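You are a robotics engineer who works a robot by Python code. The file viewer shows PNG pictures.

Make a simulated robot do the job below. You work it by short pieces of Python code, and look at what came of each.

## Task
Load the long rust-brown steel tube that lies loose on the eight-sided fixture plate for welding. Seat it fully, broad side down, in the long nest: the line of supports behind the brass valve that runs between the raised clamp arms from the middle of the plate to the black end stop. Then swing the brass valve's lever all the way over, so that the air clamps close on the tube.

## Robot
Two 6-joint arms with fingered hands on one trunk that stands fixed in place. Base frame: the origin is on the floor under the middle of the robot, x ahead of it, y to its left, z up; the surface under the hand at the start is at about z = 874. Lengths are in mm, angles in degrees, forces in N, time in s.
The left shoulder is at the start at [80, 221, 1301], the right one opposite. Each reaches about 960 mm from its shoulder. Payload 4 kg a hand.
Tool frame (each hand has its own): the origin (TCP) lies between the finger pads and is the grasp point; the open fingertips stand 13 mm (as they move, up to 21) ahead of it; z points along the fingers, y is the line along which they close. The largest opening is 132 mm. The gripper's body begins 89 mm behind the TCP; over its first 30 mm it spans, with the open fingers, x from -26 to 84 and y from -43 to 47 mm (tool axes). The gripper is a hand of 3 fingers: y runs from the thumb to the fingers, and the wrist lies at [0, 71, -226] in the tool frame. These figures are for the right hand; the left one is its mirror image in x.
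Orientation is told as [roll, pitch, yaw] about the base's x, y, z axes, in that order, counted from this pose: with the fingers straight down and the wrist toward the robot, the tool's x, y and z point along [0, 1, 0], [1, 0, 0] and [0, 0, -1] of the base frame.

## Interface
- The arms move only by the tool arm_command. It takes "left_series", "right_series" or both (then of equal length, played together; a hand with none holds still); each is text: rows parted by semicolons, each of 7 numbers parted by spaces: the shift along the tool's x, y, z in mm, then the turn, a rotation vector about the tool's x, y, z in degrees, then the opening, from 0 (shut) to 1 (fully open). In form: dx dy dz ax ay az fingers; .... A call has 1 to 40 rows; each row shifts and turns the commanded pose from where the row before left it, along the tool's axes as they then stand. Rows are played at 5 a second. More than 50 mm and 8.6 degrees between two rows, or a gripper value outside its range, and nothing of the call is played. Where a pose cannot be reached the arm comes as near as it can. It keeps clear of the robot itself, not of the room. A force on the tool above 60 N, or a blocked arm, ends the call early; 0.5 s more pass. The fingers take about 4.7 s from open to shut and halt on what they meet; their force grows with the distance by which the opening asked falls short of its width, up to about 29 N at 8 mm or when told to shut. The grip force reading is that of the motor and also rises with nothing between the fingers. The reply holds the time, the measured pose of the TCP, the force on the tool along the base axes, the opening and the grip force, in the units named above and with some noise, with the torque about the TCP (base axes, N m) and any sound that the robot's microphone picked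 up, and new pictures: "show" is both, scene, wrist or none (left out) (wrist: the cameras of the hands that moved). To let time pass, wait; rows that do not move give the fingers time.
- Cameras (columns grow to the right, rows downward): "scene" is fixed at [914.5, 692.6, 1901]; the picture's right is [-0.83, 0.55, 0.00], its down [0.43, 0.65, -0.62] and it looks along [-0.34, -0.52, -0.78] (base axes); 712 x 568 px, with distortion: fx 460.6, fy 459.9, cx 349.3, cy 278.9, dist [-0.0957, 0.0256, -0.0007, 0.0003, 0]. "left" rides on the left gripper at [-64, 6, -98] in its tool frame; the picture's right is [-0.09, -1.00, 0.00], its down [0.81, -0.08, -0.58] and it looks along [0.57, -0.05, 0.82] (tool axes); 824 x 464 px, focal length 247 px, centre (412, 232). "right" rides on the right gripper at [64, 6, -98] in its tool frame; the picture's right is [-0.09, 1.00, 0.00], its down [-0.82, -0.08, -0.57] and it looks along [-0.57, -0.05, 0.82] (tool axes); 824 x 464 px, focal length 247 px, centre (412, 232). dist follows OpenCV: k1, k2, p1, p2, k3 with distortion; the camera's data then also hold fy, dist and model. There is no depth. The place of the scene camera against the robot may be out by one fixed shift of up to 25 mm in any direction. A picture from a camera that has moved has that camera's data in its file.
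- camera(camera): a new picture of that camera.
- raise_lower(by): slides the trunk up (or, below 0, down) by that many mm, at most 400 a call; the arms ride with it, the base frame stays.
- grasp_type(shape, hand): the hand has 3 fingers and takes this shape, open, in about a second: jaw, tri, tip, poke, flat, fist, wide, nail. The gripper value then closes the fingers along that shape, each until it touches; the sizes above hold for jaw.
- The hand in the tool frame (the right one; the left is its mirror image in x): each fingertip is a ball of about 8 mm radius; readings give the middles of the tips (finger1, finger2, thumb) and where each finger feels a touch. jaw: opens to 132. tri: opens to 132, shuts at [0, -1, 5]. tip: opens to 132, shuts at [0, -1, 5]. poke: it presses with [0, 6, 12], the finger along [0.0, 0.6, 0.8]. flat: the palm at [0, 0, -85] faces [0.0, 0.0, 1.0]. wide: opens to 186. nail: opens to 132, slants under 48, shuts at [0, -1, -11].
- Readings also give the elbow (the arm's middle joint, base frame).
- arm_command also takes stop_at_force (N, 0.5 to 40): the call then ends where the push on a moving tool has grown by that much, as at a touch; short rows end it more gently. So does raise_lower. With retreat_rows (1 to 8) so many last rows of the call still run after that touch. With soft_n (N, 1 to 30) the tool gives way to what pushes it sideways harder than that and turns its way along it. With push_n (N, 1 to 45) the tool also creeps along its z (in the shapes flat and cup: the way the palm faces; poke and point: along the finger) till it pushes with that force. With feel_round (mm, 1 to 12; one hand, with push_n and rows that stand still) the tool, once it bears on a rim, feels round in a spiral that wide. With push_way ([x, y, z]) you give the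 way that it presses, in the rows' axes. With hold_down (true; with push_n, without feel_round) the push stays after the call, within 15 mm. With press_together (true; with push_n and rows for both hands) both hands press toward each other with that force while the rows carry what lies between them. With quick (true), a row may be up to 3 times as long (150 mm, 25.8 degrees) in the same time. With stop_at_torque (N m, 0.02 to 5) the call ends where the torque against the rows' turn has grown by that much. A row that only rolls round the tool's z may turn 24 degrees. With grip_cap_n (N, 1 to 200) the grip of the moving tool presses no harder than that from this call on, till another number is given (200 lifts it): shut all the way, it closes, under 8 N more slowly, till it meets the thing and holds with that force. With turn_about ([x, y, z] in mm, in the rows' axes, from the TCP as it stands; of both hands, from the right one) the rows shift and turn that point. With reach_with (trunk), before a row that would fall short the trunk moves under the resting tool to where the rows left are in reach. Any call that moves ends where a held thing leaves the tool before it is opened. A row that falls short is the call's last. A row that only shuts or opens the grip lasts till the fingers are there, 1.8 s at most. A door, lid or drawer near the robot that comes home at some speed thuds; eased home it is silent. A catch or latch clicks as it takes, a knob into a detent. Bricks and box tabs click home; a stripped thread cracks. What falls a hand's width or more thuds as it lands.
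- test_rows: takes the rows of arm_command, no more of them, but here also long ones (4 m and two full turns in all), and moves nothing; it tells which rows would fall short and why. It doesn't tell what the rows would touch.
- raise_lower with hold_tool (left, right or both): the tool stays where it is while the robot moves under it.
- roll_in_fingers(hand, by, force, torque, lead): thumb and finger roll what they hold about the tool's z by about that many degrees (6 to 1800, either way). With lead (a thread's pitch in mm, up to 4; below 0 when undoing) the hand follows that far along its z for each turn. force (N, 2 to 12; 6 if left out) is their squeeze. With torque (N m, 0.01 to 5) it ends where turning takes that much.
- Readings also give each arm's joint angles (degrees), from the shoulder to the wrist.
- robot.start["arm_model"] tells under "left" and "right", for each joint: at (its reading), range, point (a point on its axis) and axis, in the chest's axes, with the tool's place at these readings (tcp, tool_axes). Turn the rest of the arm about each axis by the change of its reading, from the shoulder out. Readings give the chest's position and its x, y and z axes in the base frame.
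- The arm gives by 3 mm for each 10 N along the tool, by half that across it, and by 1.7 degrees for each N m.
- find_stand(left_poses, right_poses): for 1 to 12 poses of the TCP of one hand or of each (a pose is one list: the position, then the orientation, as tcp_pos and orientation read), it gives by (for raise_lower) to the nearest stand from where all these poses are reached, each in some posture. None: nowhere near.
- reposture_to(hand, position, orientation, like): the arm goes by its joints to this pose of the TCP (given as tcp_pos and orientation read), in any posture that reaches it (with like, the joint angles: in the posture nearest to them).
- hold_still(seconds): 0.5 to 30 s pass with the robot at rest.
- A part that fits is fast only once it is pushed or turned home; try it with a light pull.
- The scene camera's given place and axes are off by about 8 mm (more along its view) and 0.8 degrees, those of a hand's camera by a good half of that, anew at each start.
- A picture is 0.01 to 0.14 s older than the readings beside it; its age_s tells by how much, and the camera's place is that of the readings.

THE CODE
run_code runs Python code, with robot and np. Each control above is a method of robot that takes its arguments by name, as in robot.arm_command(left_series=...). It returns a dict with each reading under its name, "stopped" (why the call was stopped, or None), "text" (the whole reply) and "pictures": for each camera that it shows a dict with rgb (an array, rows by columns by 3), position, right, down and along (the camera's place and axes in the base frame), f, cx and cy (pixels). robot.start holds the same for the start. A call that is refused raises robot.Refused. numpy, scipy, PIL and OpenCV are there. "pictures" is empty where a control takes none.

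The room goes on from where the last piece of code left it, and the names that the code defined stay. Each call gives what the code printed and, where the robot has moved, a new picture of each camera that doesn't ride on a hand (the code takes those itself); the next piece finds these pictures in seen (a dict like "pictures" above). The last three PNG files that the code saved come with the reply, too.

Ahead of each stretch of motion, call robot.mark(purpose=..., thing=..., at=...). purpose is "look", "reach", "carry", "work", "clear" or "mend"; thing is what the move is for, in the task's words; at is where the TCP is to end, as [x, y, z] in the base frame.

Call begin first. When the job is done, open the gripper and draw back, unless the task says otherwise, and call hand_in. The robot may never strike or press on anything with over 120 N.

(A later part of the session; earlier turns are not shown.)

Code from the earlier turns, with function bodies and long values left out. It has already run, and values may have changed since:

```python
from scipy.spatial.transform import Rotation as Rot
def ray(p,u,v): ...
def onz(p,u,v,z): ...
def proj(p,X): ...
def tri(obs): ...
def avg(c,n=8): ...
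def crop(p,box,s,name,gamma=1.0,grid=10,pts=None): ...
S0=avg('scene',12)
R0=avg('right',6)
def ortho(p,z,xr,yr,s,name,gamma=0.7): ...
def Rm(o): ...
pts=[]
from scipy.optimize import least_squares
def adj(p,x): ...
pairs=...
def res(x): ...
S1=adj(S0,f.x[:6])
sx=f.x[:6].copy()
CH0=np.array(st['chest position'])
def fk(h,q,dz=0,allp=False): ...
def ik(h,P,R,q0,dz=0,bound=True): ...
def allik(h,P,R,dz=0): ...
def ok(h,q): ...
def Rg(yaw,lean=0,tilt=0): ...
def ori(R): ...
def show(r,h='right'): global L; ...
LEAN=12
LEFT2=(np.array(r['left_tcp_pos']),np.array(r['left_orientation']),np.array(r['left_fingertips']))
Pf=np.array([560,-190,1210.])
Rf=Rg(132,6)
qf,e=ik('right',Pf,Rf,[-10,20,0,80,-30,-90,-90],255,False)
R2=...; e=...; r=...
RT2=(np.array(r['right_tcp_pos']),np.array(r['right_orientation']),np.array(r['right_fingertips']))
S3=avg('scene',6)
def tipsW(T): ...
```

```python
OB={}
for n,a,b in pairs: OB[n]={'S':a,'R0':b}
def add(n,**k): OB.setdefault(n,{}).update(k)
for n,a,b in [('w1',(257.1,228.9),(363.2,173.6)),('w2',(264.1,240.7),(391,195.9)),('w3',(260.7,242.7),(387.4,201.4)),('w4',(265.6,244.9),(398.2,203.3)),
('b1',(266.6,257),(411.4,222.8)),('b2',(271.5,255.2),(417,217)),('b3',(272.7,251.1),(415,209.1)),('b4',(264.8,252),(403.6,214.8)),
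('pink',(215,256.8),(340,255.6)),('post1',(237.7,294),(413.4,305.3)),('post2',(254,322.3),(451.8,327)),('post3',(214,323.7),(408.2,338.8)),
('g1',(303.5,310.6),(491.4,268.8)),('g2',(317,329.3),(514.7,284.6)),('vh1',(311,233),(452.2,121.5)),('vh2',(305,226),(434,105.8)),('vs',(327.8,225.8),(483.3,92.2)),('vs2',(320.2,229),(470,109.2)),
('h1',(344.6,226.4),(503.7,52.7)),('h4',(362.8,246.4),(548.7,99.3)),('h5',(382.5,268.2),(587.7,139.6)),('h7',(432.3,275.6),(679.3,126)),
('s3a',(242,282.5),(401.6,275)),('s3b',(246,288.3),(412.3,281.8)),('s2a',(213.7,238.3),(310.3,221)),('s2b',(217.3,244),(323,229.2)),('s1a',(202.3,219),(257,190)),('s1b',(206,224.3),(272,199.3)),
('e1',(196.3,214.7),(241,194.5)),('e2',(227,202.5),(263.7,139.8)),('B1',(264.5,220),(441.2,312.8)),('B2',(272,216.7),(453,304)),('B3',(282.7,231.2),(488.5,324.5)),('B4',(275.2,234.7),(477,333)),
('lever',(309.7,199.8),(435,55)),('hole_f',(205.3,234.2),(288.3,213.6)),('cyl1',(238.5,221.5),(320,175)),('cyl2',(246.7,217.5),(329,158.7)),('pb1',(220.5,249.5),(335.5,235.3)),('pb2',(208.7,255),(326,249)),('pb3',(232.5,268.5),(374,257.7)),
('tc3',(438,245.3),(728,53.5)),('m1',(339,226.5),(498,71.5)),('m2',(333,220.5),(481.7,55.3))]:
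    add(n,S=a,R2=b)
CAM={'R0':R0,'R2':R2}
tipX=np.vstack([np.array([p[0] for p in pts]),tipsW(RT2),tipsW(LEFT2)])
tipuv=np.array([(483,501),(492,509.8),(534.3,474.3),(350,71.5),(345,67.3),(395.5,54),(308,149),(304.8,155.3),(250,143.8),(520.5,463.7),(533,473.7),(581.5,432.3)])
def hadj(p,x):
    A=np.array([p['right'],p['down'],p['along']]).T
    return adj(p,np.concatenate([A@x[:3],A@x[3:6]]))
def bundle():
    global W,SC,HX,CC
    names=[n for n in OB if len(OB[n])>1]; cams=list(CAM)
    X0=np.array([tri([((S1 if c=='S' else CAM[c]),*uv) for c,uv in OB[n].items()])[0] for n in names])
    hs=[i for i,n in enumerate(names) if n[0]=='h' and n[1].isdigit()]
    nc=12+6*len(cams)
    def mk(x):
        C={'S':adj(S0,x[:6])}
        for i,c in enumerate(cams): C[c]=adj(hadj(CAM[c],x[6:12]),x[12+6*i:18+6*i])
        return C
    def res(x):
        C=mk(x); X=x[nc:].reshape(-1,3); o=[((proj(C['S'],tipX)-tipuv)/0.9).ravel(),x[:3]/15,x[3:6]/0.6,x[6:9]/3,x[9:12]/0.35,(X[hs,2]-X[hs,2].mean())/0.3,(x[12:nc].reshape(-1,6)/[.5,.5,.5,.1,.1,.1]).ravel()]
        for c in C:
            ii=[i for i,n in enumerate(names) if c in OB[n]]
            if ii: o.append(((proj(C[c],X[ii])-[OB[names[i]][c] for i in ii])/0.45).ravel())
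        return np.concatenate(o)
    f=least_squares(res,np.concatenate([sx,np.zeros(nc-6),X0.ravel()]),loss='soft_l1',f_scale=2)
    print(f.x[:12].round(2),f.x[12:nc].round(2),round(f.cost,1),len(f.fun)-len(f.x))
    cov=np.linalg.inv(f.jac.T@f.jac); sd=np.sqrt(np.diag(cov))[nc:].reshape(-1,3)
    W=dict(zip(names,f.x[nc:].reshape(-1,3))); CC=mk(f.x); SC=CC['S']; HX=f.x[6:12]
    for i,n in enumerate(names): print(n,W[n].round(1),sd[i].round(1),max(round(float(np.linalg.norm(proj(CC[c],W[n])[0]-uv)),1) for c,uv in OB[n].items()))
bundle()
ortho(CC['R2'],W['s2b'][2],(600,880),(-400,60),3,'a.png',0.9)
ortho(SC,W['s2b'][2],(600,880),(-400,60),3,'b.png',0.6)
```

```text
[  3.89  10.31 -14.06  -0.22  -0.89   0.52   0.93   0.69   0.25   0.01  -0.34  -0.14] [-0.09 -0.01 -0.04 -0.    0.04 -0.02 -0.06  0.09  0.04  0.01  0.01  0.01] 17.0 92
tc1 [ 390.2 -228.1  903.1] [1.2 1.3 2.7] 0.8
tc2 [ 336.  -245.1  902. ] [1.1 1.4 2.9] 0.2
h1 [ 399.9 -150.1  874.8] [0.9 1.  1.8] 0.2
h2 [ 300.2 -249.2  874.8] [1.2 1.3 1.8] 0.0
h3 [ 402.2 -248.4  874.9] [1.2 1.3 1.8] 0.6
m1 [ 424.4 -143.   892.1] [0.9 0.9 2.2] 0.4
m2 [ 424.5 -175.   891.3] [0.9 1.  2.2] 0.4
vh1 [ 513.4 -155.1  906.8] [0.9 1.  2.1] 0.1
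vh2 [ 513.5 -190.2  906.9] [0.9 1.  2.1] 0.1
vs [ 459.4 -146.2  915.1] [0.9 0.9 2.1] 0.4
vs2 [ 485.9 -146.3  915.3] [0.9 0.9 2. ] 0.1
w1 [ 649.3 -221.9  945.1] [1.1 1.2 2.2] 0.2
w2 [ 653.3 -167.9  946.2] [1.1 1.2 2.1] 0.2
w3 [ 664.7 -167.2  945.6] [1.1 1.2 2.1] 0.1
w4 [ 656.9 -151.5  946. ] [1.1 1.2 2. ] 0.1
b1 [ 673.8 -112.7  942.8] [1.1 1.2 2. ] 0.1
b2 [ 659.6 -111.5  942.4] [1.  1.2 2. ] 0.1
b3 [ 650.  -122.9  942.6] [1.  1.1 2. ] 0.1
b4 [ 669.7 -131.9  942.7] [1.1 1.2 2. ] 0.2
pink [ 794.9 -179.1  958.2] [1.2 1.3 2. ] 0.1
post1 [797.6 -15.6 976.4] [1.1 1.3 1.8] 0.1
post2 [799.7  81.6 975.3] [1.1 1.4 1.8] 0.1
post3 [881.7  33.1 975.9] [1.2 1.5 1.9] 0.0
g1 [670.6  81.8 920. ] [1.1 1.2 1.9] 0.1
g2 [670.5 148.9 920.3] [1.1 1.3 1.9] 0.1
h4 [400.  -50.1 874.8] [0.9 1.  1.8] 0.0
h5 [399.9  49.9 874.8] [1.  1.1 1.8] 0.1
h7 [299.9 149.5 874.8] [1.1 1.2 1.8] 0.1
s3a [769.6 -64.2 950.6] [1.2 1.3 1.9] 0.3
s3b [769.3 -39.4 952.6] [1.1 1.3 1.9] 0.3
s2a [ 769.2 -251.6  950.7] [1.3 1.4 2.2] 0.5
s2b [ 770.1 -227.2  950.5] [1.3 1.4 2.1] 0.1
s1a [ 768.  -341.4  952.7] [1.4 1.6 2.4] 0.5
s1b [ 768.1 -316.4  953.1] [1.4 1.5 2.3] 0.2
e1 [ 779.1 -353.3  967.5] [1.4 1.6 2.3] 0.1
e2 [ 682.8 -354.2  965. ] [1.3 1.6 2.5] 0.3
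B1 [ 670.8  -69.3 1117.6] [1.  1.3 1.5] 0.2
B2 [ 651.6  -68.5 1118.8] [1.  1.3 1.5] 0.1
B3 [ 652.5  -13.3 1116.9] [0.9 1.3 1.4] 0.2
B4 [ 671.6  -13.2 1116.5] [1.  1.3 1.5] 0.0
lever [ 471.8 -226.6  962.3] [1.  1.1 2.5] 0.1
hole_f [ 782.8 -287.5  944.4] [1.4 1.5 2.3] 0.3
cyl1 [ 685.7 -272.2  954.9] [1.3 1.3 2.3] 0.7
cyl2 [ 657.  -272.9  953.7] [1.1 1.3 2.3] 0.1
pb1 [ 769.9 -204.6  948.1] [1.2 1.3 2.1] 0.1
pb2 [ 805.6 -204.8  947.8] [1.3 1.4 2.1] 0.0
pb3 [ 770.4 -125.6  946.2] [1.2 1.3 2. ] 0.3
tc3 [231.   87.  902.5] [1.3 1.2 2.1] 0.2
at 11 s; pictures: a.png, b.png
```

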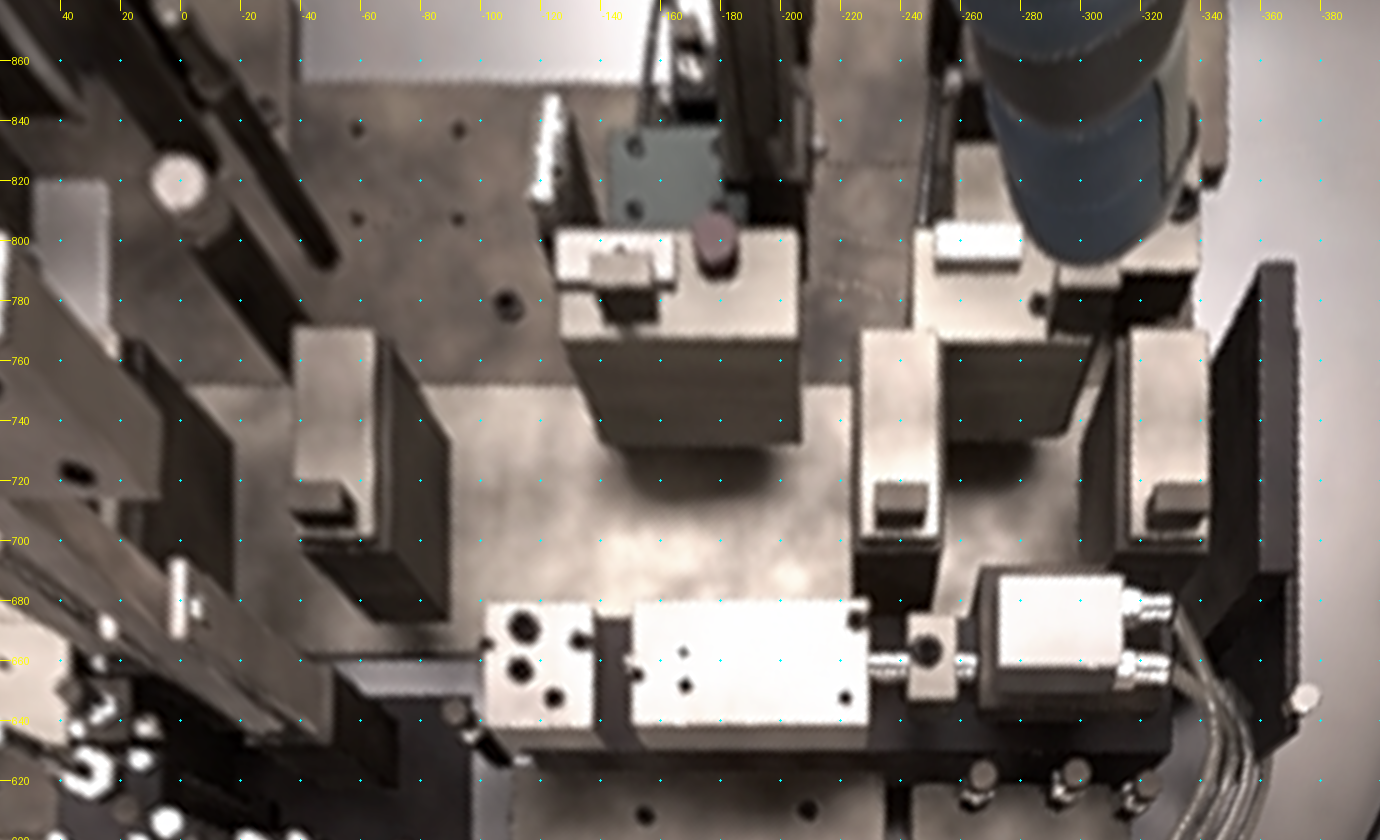

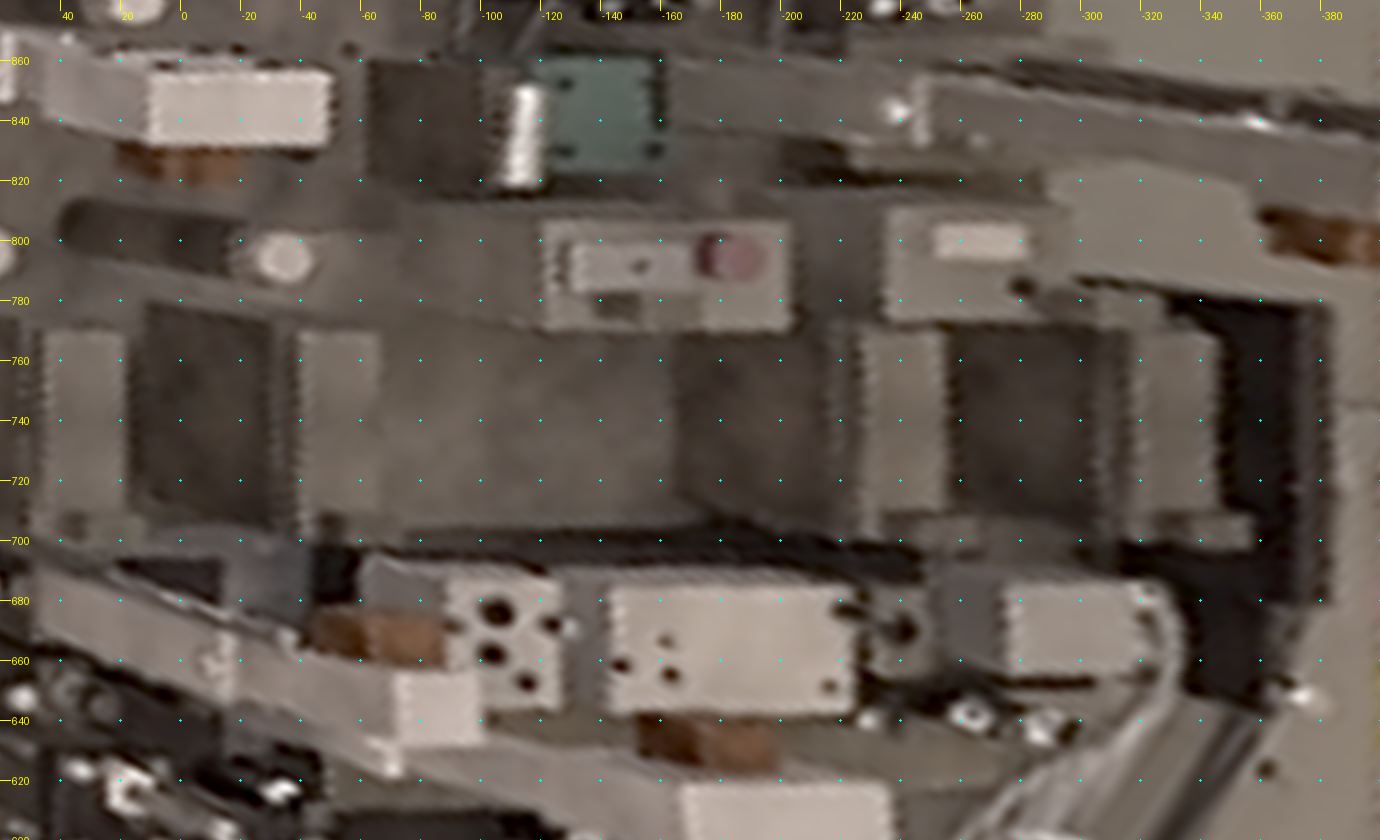

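```python
from scipy.interpolate import PchipInterpolator
def cur(): return np.array(L['right_tcp_pos'],float),Rm(L['right_orientation'])
def plan(wps,g0,step=35,ang=6,ease=True,start=None,nmin=1):
    # wps: list of (pos,R,grip)
    P0,Ra=start or cur()
    Ps=[P0]+[np.array(w[0],float) for w in wps]; Rs=[Ra]+[w[1] for w in wps]; G=[g0]+[w[2] for w in wps]
    d=[max(np.linalg.norm(Ps[i+1]-Ps[i])/step,np.degrees(Rot.from_matrix(Rs[i].T@Rs[i+1]).magnitude())/ang,1e-3) for i in range(len(wps))]
    s=np.concatenate([[0],np.cumsum(d)]); rv=[Rot.from_matrix(R@Ra.T).as_rotvec() for R in Rs]
    F=PchipInterpolator(s,np.hstack([Ps,rv,np.array(G)[:,None]]))
    n=max(int(np.ceil(s[-1]))+(2 if ease else 0),nmin); w=np.ones(n)
    if ease and n>=4: w[0]=w[-1]=.35; w[1]=w[-2]=.7
    V=F(np.cumsum(w)/w.sum()*s[-1])
    poses=[(v[:3],Rot.from_rotvec(v[3:6]).as_matrix()@Ra,v[6]) for v in V]
    return torows(poses,(P0,Ra)),poses
def torows(poses,start):
    p,R=start; rows=[]
    for p2,R2_,g in poses:
        rows.append(' '.join('%.3f'%v for v in [*(R.T@(p2-p)),*np.degrees(Rot.from_matrix(R.T@R2_).as_rotvec()),min(max(g,0),1)])); p,R=p2,R2_
    return '; '.join(rows)
def check(poses,verbose=True):
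    q=np.array(L['right_joint angles']); dz=L['chest position'][2]-CH0[2]; m=99
    for p,R,g in poses:
        q,e=ik('right',p,R,q,dz,False); m=min(m,ok('right',q))
        if verbose: print(p.round(),ori(R).round(),round(g,2),q.round(),ok('right',q),round(e,1))
    return m
TC=(W['tc1']+W['tc3'])/2; RG=Rg(197.5,LEAN)
GP=np.array([TC[0],TC[1],892.0])-12*RG[:,2]; print(GP)
rows,poses=plan([((420,-115,1090),Rg(170,10),0.8),(GP+[0,0,65],RG,0.66)],1.0)
m=check(poses); t=robot.test_rows(right_series=rows); print(t['text'])
```

```text
[309.82 -68.18 903.74]
[ 553. -186. 1205.] [  6.   0. 134.] 0.99 [ -13.   22.    0.  111.  -39. -109. -144.] 5.9 0.0
[ 539. -178. 1194.] [  7.   0. 138.] 0.97 [ -15.   19.    0.  113.  -38. -108. -146.] 7.2 0.0
[ 519. -166. 1178.] [  7.   0. 143.] 0.94 [ -17.   15.    0.  116.  -37. -106. -148.] 9.3 0.0
[ 499. -155. 1162.] [  8.   0. 149.] 0.91 [ -19.   11.    0.  119.  -35. -103. -149.] 11.8 0.0
[ 478. -144. 1144.] [  9.   0. 155.] 0.88 [ -22.    7.    0.  121.  -34. -100. -151.] 14.6 0.0
[ 458. -133. 1125.] [  9.  -0. 160.] 0.85 [ -24.    2.    0.  123.  -33.  -97. -152.] 17.9 0.0
[ 437. -123. 1106.] [ 10.  -0. 166.] 0.82 [ -27.   -2.    0.  124.  -32.  -94. -152.] 19.8 0.0
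[ 416. -113. 1086.] [ 10.   0. 171.] 0.8 [ -30.   -6.    0.  125.  -31.  -90. -152.] 19.6 0.0
[ 395. -104. 1065.] [ 10.   0. 176.] 0.77 [ -33.  -10.    0.  125.  -30.  -85. -152.] 19.8 0.0
[ 375.  -94. 1043.] [  11.    0. -178.] 0.74 [ -37.  -14.    0.  124.  -30.  -81. -152.] 20.3 0.0
[ 353.  -85. 1020.] [  11.    0. -173.] 0.71 [ -41.  -18.    0.  123.  -30.  -76. -151.] 21.4 0.0
[332. -77. 995.] [  12.    0. -168.] 0.69 [ -45.  -21.    0.  121.  -30.  -72. -149.] 22.9 0.0
[317. -71. 978.] [  12.   -0. -164.] 0.67 [ -48.  -23.    0.  119.  -31.  -69. -148.] 24.3 0.0
[310. -68. 969.] [  12.   -0. -162.] 0.66 [ -50.  -23.    0.  118.  -31.  -67. -147.] 25.1 0.0
every row is in reach
right fingertips at the last pose, as now bent (base frame): [[242.0, -103.0, 968.0], [235.0, -81.0, 963.0], [380.0, -46.0, 966.0]]
at 11 s; pictures: scene
```

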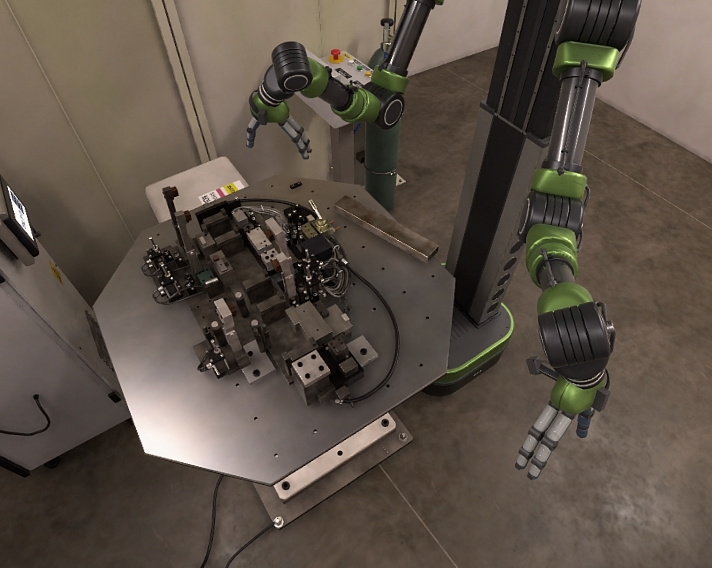

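```python
robot.mark(purpose='reach',thing='long rust-brown steel tube',at=GP.round().tolist())
r=robot.arm_command(right_series=rows); show(r)
R3=avg('right',6)
ta=(W['tc3']-W['tc2']); ta[2]=0; TL=np.linalg.norm(ta); ta/=TL; tb=np.array([ta[1],-ta[0],0])
def rect(c,a,b,l=348.3,w=56.8): return [c+a*l/2*i+b*w/2*j for i,j in [(1,1),(1,-1),(-1,-1),(-1,1),(1,1)]]
def dense(poly,p,n=30):
    out=[]
    for A,B in zip(poly[:-1],poly[1:]):
        q=[A+(B-A)*t for t in np.linspace(0,1,n)]; q=[x for x in q if (x-p['position'])@p['along']>20]
        if len(q)>1: out.append(q)
    return out
c3=hadj(R3,HX); crop(c3,(0,0,824,464),2,'a.png',0.9,50,pts=dense(rect(TC,ta,tb),c3))
```

```text
t 14.9 stopped None
  right_tcp_pos [307.9, -67.2, 971.5]
  right_orientation [11.9, -0.4, -162.2]
  right_ft_force [0.4, 0.3, 0.4]
  right_moment [-0.03, 0.03, 0.03]
  right_finger_gap 88.4
  right_grasp_force 0.1
  right_shape jaw
  right_fingertips [[12.1, 52.3, 5.1], [-12.1, 52.2, 5.4], [-0.1, -51.8, 3.8]]
  right_joint angles [-50.1, -23.9, 0.0, 119.3, -30.9, -67.6, -147.2]
  right_elbow [4.2, -313.3, 1194.8]
  right joints allow a turn about the tool's z of [70.0, -10.0]
  chest position [3.8, 2.0, 1556.6]
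at 15 s; pictures: scene, a.png
```

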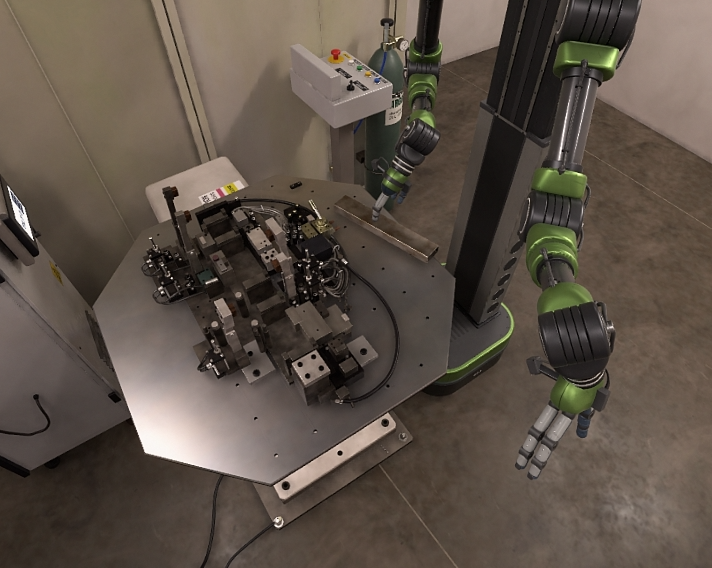

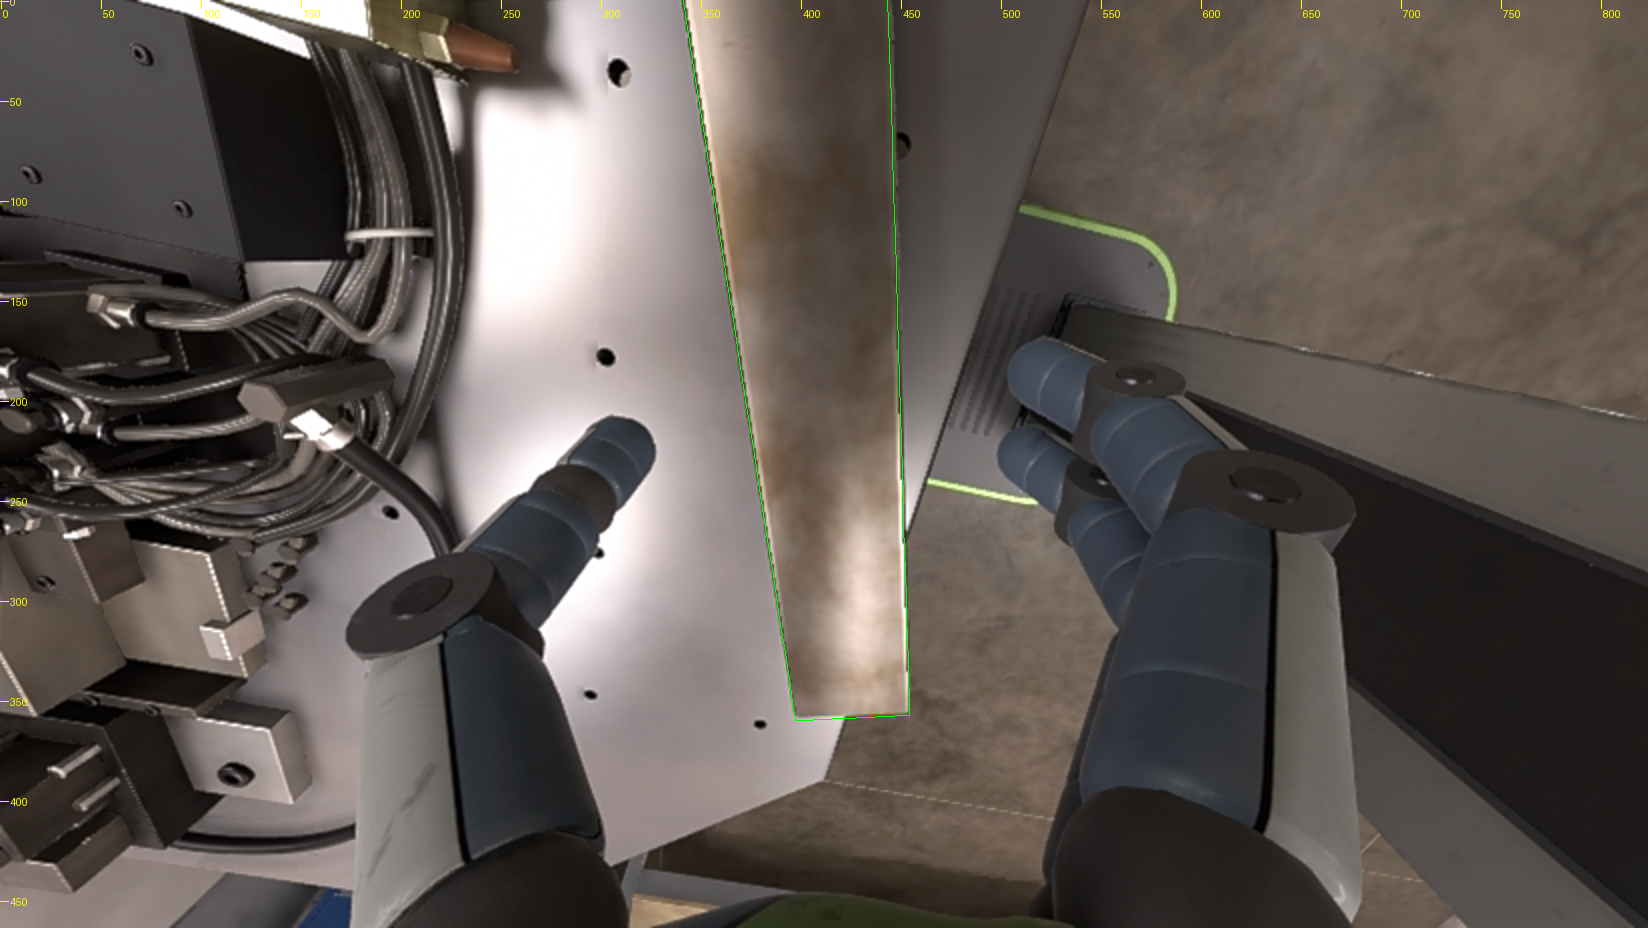

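```python
rr=robot.camera(camera='right'); print([k for k in rr]); print(rr.get('right_tcp_pos'),rr.get('right_orientation'))
if 'right_tcp_pos' in rr: L=rr
GP=np.array([TC[0],TC[1],891.0])-4.5*RG[:,2]; print(GP)
rows,poses=plan([(GP,RG,0.58)],0.66,step=20)
robot.mark(purpose='reach',thing='long rust-brown steel tube',at=GP.round().tolist())
r=robot.arm_command(right_series=rows); show(r)
```

```text
['stopped', 'text', 'taken', 'pictures']
None None
[310.29 -69.67 895.4 ]
t 16.5 stopped None
  right_tcp_pos [311.0, -70.8, 893.2]
  right_orientation [12.1, 0.1, -162.3]
  right_ft_force [0.1, 0.2, 0.4]
  right_moment [-0.01, -0.02, -0.04]
  right_finger_gap 76.9
  right_grasp_force 0.1
  right_shape jaw
  right_fingertips [[11.7, 46.0, 5.2], [-11.9, 45.8, 5.0], [0.0, -47.0, 4.1]]
  right_joint angles [-49.6, -22.5, 0.0, 105.4, -34.8, -56.5, -139.8]
  right_elbow [8.7, -305.0, 1194.5]
  right joints allow a turn about the tool's z of [90.0, -20.0]
  chest position [3.9, 2.2, 1556.6]
at 16 s; pictures: scene
```

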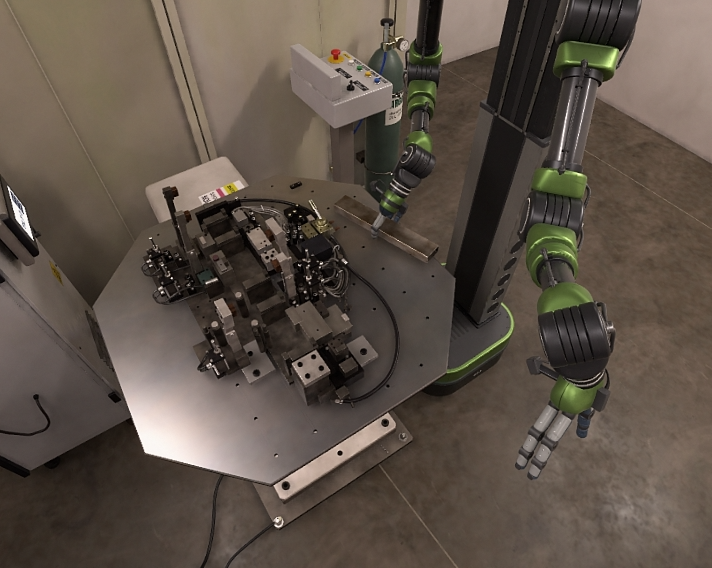

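```python
r=robot.arm_command(right_series='0 0 -1.5 0 0 0 0.5; 0 0 0 0 0 0 0; 0 0 0 0 0 0 0'); show(r); print(r['text'])
R4=avg('right',6); c4=hadj(R4,HX); crop(c4,(0,0,824,464),2,'a.png',0.9,50,pts=dense(rect(TC,ta,tb),c4)); GRIP=cur()
```

```text
t 18.1 stopped None
  right_tcp_pos [312.4, -70.9, 894.8]
  right_orientation [12.0, -0.1, -162.3]
  right_ft_force [2.5, -0.2, 0.5]
  right_mean force [0.95, -0.17, 0.04]
  right_moment [-0.04, 0.15, 0.0]
  right_finger_gap 53.8
  right_grasp_force 29.4
  right_shape jaw
  right_fingertips [[12.0, 36.3, 5.3], [-12.2, 35.6, 5.2], [-0.3, -35.8, 3.4]]
  right_touch [[12.0, 31.4, 5.1], [-11.9, 31.3, 5.2], [0.0, -28.9, 3.3]]
  right_joint angles [-49.4, -22.4, 0.0, 105.6, -34.5, -56.7, -140.2]
  right_elbow [8.7, -305.0, 1194.5]
  right joints allow a turn about the tool's z of [90.0, -20.0]
  chest position [3.0, 0.3, 1555.0]
time_s: 18.1
left_tcp_pos: [532.6, 686.6, 1164.3]
left_orientation: [21.3, -19.4, -3.9]
left_ft_force: [-0.4, -0.2, 0.2]
left_mean force: [0.16, 0.19, 0.1]
left_moment: [0.02, -0.01, -0.01]
left_finger_gap: 131.9
left_grasp_force: 0.2
left_shape: jaw
left_fingertips: [[-12.2, 74.3, 4.9], [11.5, 73.7, 4.9], [0.1, -75.5, 3.5]]
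left_joint angles: [40.9, 37.3, 0.0, 77.4, -30.4, -115.3, -46.9]
left_elbow: [273.9, 389.3, 1279.1]
right_tcp_pos: [312.4, -70.9, 894.8]
right_orientation: [12.0, -0.1, -162.3]
right_ft_force: [2.5, -0.2, 0.5]
right_mean force: [0.95, -0.17, 0.04]
right_moment: [-0.04, 0.15, 0.0]
right_finger_gap: 53.8
right_grasp_force: 29.4
right_shape: jaw
right_fingertips: [[12.0, 36.3, 5.3], [-12.2, 35.6, 5.2], [-0.3, -35.8, 3.4]]
right_touch: [[12.0, 31.4, 5.1], [-11.9, 31.3, 5.2], [0.0, -28.9, 3.3]]
right_joint angles: [-49.4, -22.4, 0.0, 105.6, -34.5, -56.7, -140.2]
right_elbow: [8.7, -305.0, 1194.5]
right joints allow a turn about the tool's z of: [90.0, -20.0]
trunk travel left (down, up): [-808.0, 32.0]
chest position: [3.0, 0.3, 1555.0]
chest axes: [[1.0, 0.0, -0.0021], [0.0, 1.0, -0.0012], [0.0021, 0.0012, 1.0]]
at 18 s; pictures: scene, a.png
```

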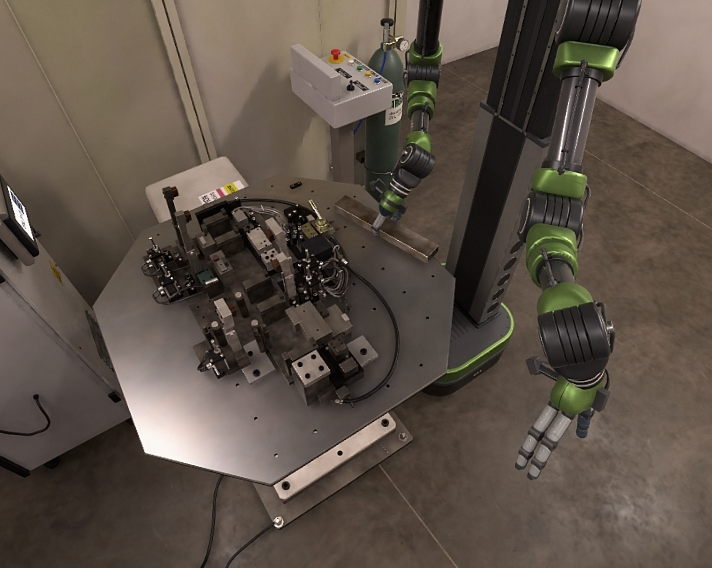

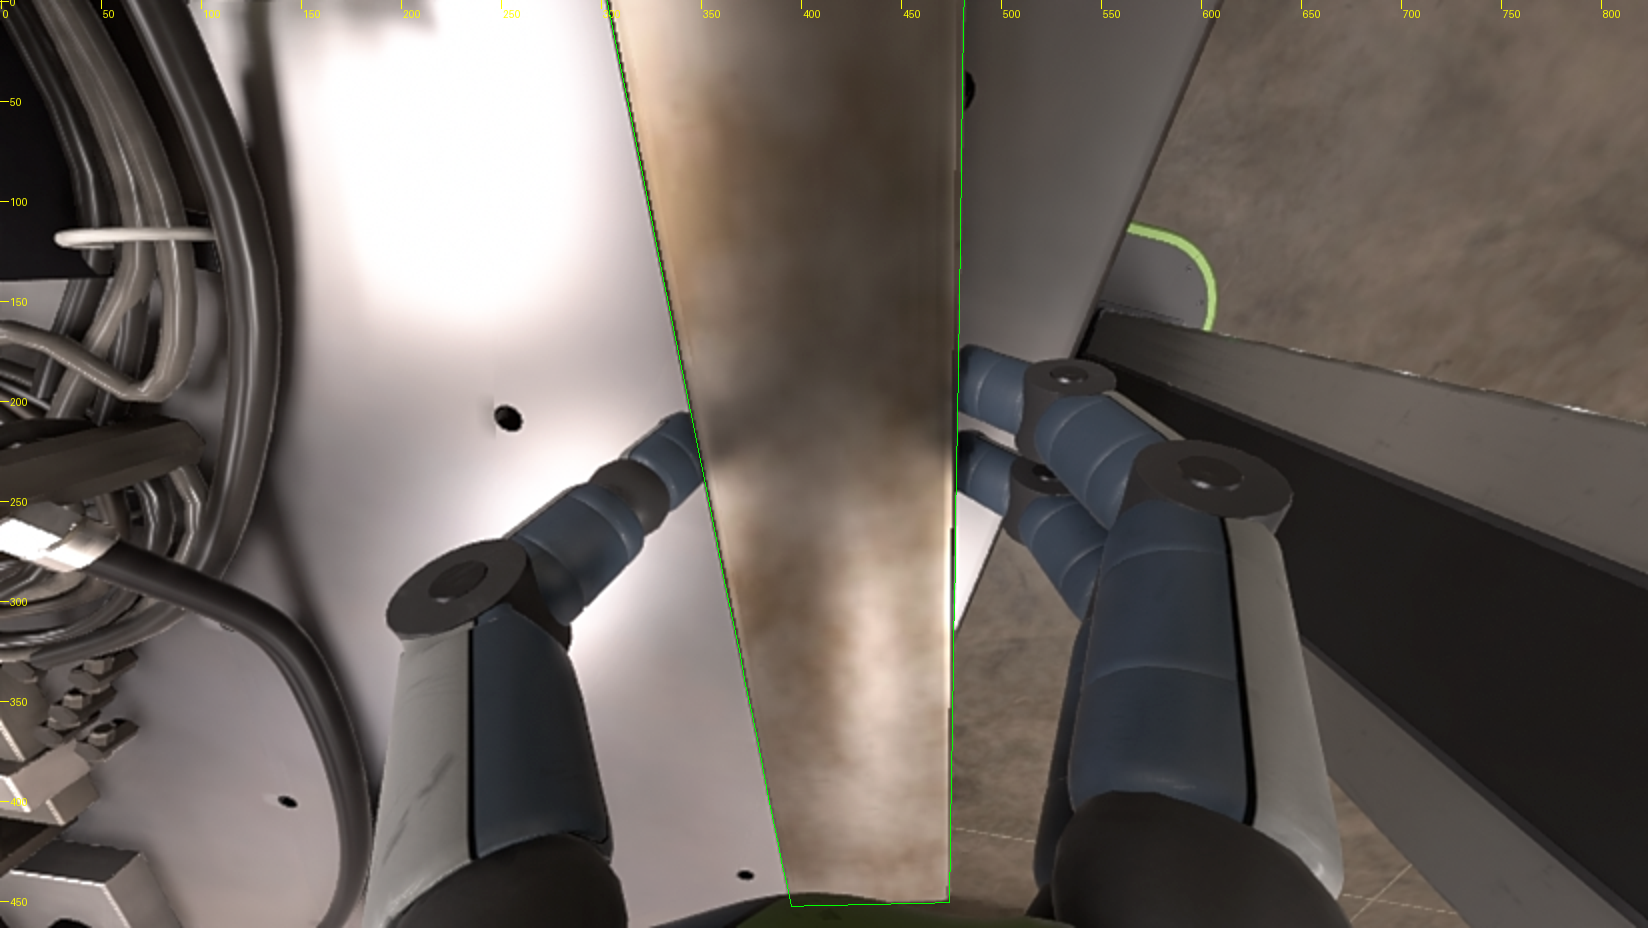

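```python
print('padC',tri([(SC,186,215),(CC['R2'],287,338)]),'padD',tri([(SC,174,191),(CC['R2'],190,292)]),'armA',tri([(SC,286.5,258),(CC['R2'],497,326)]))
robot.mark(purpose='carry',thing='long rust-brown steel tube',at=[743,-178,971])
rows,poses=plan([(GRIP[0]+[0,0,50],GRIP[1],0)],0,step=16)
r=robot.arm_command(right_series=rows); show(r)
Tt=[GRIP[1].T@(x-GRIP[0]) for x in rect(TC,ta,tb)]
def held():
    p,R=cur(); return [p+R@x for x in Tt]
R5=avg('right',6); c5=hadj(R5,HX); crop(c5,(0,0,824,464),2,'a.png',0.9,50,pts=dense(held(),c5))
def sc(n=6):
    s=dict(SC); s['rgb']=avg('scene',n)['rgb']; return s
s=sc(); crop(s,(310,150,470,280),7,'b.png',0.7,pts=dense(held(),s))
```

```text
padC (array([ 822.6, -192. , 1117.2]), [2.4, 2.4]) padD (array([ 818.2, -306.3, 1112.5]), [0.8, 0.8]) armA (array([ 672.5,   35.2, 1081. ]), [0.1, 0.1])
t 19.7 stopped None
  right_tcp_pos [310.0, -69.0, 945.6]
  right_orientation [12.0, 0.1, -162.7]
  right_ft_force [1.0, -0.1, -13.6]
  right_moment [0.01, 0.0, 0.03]
  right_finger_gap 53.8
  right_grasp_force 28.7
  right_shape jaw
  right_fingertips [[12.0, 36.3, 5.3], [-12.2, 35.6, 5.2], [-0.3, -35.8, 3.4]]
  right_touch [[11.9, 30.7, 4.7], [-12.2, 30.6, 4.8], [0.4, -29.4, 3.0]]
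  right_joint angles [-50.0, -23.8, 0.0, 114.9, -32.6, -63.8, -144.1]
  right_elbow [6.2, -308.6, 1195.3]
  right joints allow a turn about the tool's z of [80.0, -20.0]
  chest position [3.3, 0.0, 1555.0]
at 20 s; pictures: scene, a.png, b.png
```

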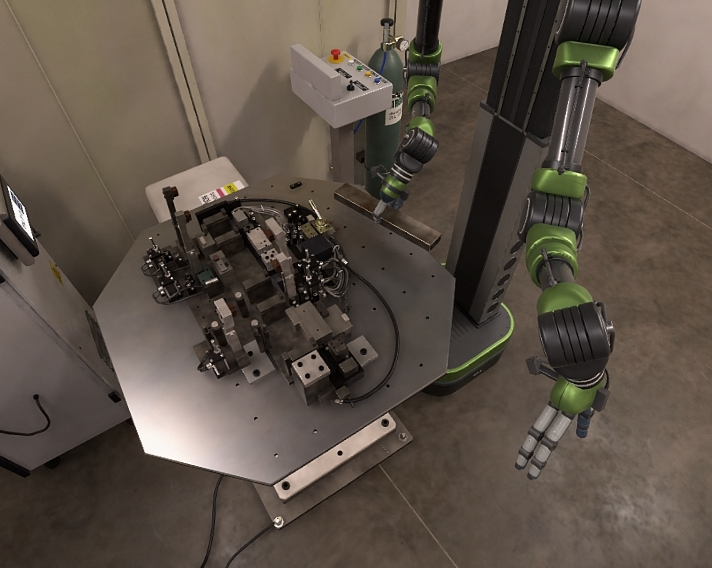

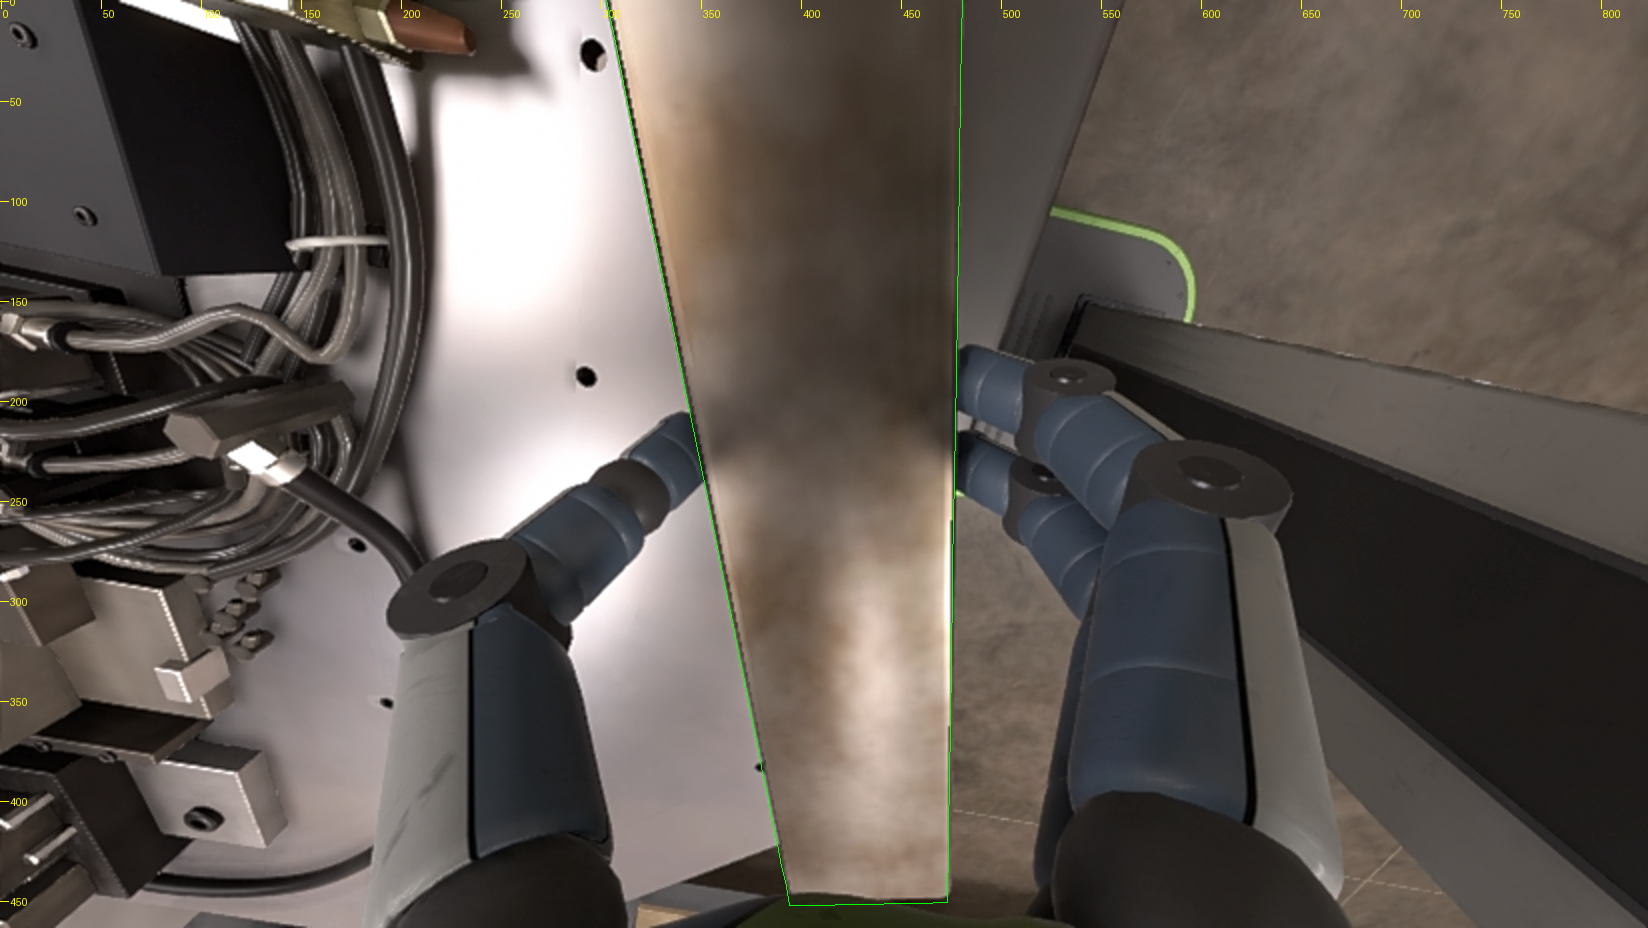

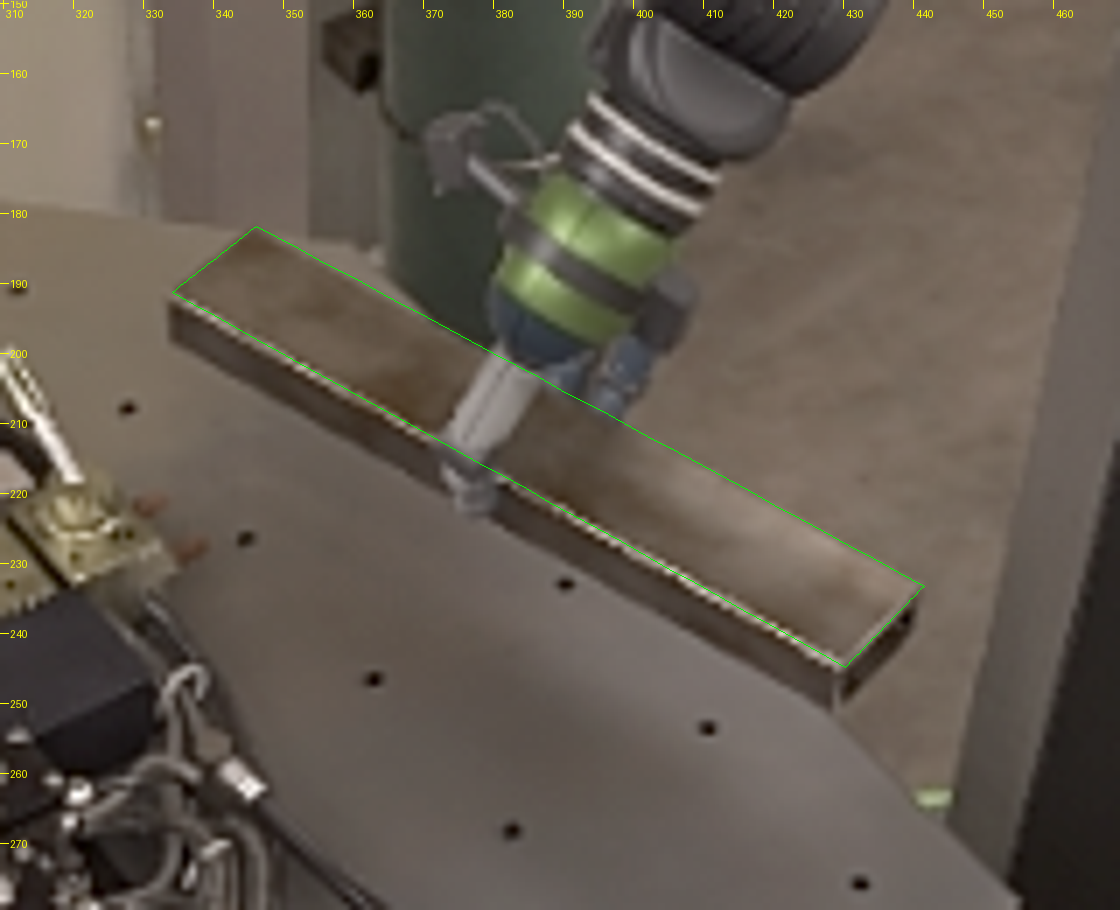

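```python
wps=[((365,-69,1055),Rg(191,LEAN),0),((520,-85,1158),Rg(180,LEAN),0),((680,-105,1172),Rg(178,LEAN),0),((741,-115,1145),Rg(178,LEAN),0),((743,-135,1075),Rg(179,LEAN),0),((743,-160,1010),Rg(180.2,LEAN),0)]
rows,poses=plan(wps,0,step=25)
m=check(poses); print(m,len(poses)); print(robot.test_rows(right_series=rows)['text'])
```

```text
[313. -69. 954.] [  12.    0. -163.] 0.0 [ -49.  -23.    0.  116.  -32.  -65. -146.] 26.5 0.0
[319. -69. 971.] [  12.    0. -164.] 0.0 [ -48.  -22.    0.  118.  -31.  -68. -147.] 24.6 0.0
[328. -69. 995.] [  12.    0. -165.] 0.0 [ -47.  -21.    0.  121.  -30.  -71. -150.] 21.9 0.0
[ 339.  -69. 1017.] [  12.    0. -166.] 0.0 [ -45.  -19.    0.  123.  -29.  -75. -153.] 19.4 0.0
[ 352.  -69. 1037.] [  12.    0. -168.] 0.0 [ -43.  -17.    0.  125.  -29.  -78. -155.] 17.0 0.0
[ 365.  -69. 1055.] [  12.    0. -169.] 0.0 [ -42.  -14.    0.  126.  -28.  -81. -157.] 14.9 0.0
[ 380.  -69. 1072.] [  12.   -0. -170.] 0.0 [ -40.  -11.    0.  127.  -28.  -84. -159.] 13.0 0.0
[ 398.  -71. 1089.] [  12.   -0. -172.] 0.0 [ -38.   -8.    0.  126.  -27.  -87. -161.] 11.1 0.0
[ 417.  -73. 1106.] [  12.   -0. -174.] 0.0 [ -36.   -4.    0.  126.  -27.  -89. -163.] 9.4 0.0
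[ 438.  -75. 1121.] [  12.   -0. -176.] 0.0 [ -33.   -0.    0.  125.  -27.  -91. -164.] 7.9 0.0
[ 460.  -78. 1135.] [  12.   -0. -177.] 0.0 [ -31.    4.    0.  123.  -27.  -93. -165.] 6.6 0.0
[ 482.  -80. 1146.] [  12.   -0. -179.] 0.0 [ -29.    7.    0.  120.  -26.  -94. -166.] 5.6 0.0
[ 504.  -83. 1154.] [  12.   -0. -180.] 0.0 [ -28.   11.    0.  118.  -26.  -94. -167.] 4.8 0.0
[ 526.  -86. 1159.] [ 12.   0. 180.] 0.0 [ -26.   14.    0.  114.  -25.  -93. -168.] 4.2 0.0
[ 549.  -88. 1162.] [ 12.   0. 179.] 0.0 [ -24.   17.    0.  111.  -25.  -92. -168.] 3.7 0.0
[ 573.  -91. 1165.] [ 12.   0. 179.] 0.0 [ -23.   20.    0.  107.  -24.  -91. -169.] 3.3 0.0
[ 598.  -94. 1168.] [ 12.   0. 179.] 0.0 [ -21.   23.    0.  102.  -23.  -90. -169.] 3.0 0.0
[ 623.  -97. 1170.] [ 12.   0. 178.] 0.0 [ -20.   26.    0.   97.  -23.  -88. -169.] 2.9 0.0
[ 647. -100. 1171.] [ 12.   0. 178.] 0.0 [ -19.   29.    0.   92.  -22.  -86. -169.] 2.8 0.0
[ 671. -104. 1172.] [ 12.  -0. 178.] 0.0 [ -18.   32.    0.   87.  -22.  -83. -169.] 2.7 0.0
[ 696. -107. 1170.] [ 12.   0. 178.] 0.0 [ -17.   35.    0.   81.  -21.  -81. -169.] 2.9 0.0
[ 724. -110. 1161.] [ 12.   0. 178.] 0.0 [ -16.   39.    0.   73.  -21.  -76. -168.] 3.6 0.0
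[ 740. -114. 1147.] [ 12.   0. 178.] 0.0 [ -15.   41.    0.   67.  -21.  -72. -168.] 4.4 0.0
[ 742. -119. 1130.] [ 12.   0. 178.] 0.0 [ -14.   41.    0.   65.  -21.  -70. -167.] 4.7 0.0
[ 743. -126. 1105.] [ 12.   0. 178.] 0.0 [ -14.   40.    0.   63.  -21.  -66. -167.] 5.0 0.0
[ 743. -134. 1079.] [ 12.   0. 179.] 0.0 [ -13.   39.    0.   60.  -21.  -62. -167.] 5.3 0.0
[ 743. -142. 1056.] [ 12.   0. 179.] 0.0 [ -12.   38.    0.   57.  -20.  -58. -167.] 5.4 0.0
[ 743. -150. 1034.] [ 12.   0. 180.] 0.0 [ -11.   38.    0.   53.  -20.  -55. -166.] 5.5 0.0
[ 743. -157. 1018.] [  12.    0. -180.] 0.0 [ -11.   38.    0.   50.  -20.  -52. -166.] 5.6 0.0
[ 743. -160. 1010.] [  12.    0. -180.] 0.0 [ -10.   38.    0.   49.  -21.  -50. -166.] 5.6 0.0
2.7 30
every row is in reach
right fingertips at the last pose, as now bent (base frame): [[708.0, -174.0, 1008.0], [708.0, -150.0, 1003.0], [779.0, -161.0, 1008.0]]
at 20 s; pictures: scene
```

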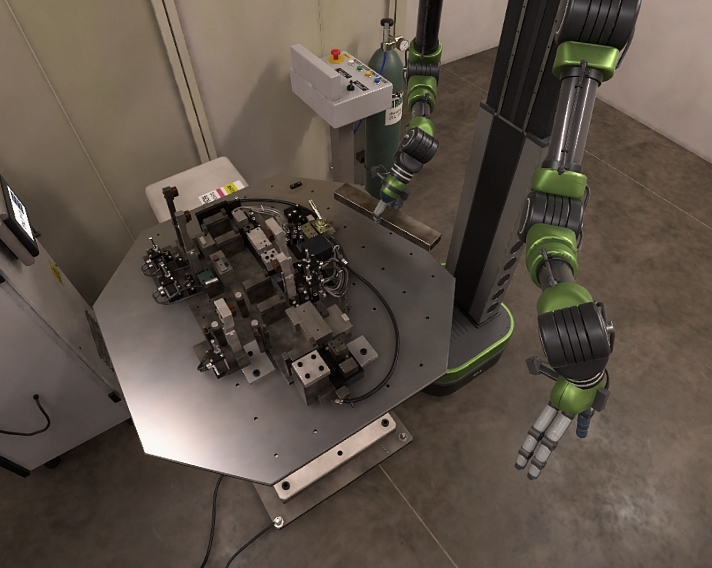

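```python
robot.mark(purpose='carry',thing='long rust-brown steel tube',at=[743,-178,971])
r=robot.arm_command(right_series=rows); show(r)
R6=avg('right',6); c6=hadj(R6,HX)
nest=[[np.array([x,-353,z]),np.array([x,0,z])] for x,z in [(711.5,963),(774.3,963)]]
crop(c6,(0,0,824,464),2,'a.png',0.9,50,pts=dense(held(),c6)+[[W[k]] for k in ['w1','w2','w3','b1','b2','b3','pink','post1','post2','g1','g2','pb1','pb2','pb3','s3a','s3b']])
s=sc(); crop(s,(150,140,330,320),6,'b.png',0.65,pts=dense(held(),s)); print(np.array(held()))
```

```text
t 26.8 stopped None
  right_tcp_pos [742.8, -160.6, 1009.5]
  right_orientation [12.1, 0.1, -179.8]
  right_ft_force [0.0, -0.2, -12.8]
  right_moment [0.0, -0.01, 0.01]
  right_finger_gap 53.4
  right_grasp_force 29.0
  right_shape jaw
  right_fingertips [[12.0, 36.3, 5.3], [-12.2, 35.6, 5.2], [0.2, -34.4, 4.0]]
  right_touch [[12.1, 30.5, 5.1], [-11.7, 31.3, 5.7], [0.6, -28.4, 4.1]]
  right_joint angles [-10.2, 36.7, 0.0, 52.1, -20.4, -51.3, -166.9]
  right_elbow [331.2, -179.3, 1280.7]
  right joints allow a turn about the tool's z of [50.0, 0.0]
  chest position [7.9, 1.8, 1556.1]
[[ 769.38   14.46 1017.28]
 [ 712.58   14.41 1017.08]
 [ 712.87 -333.89 1017.68]
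 [ 769.67 -333.84 1017.88]
 [ 769.38   14.46 1017.28]]
at 27 s; pictures: scene, a.png, b.png
```

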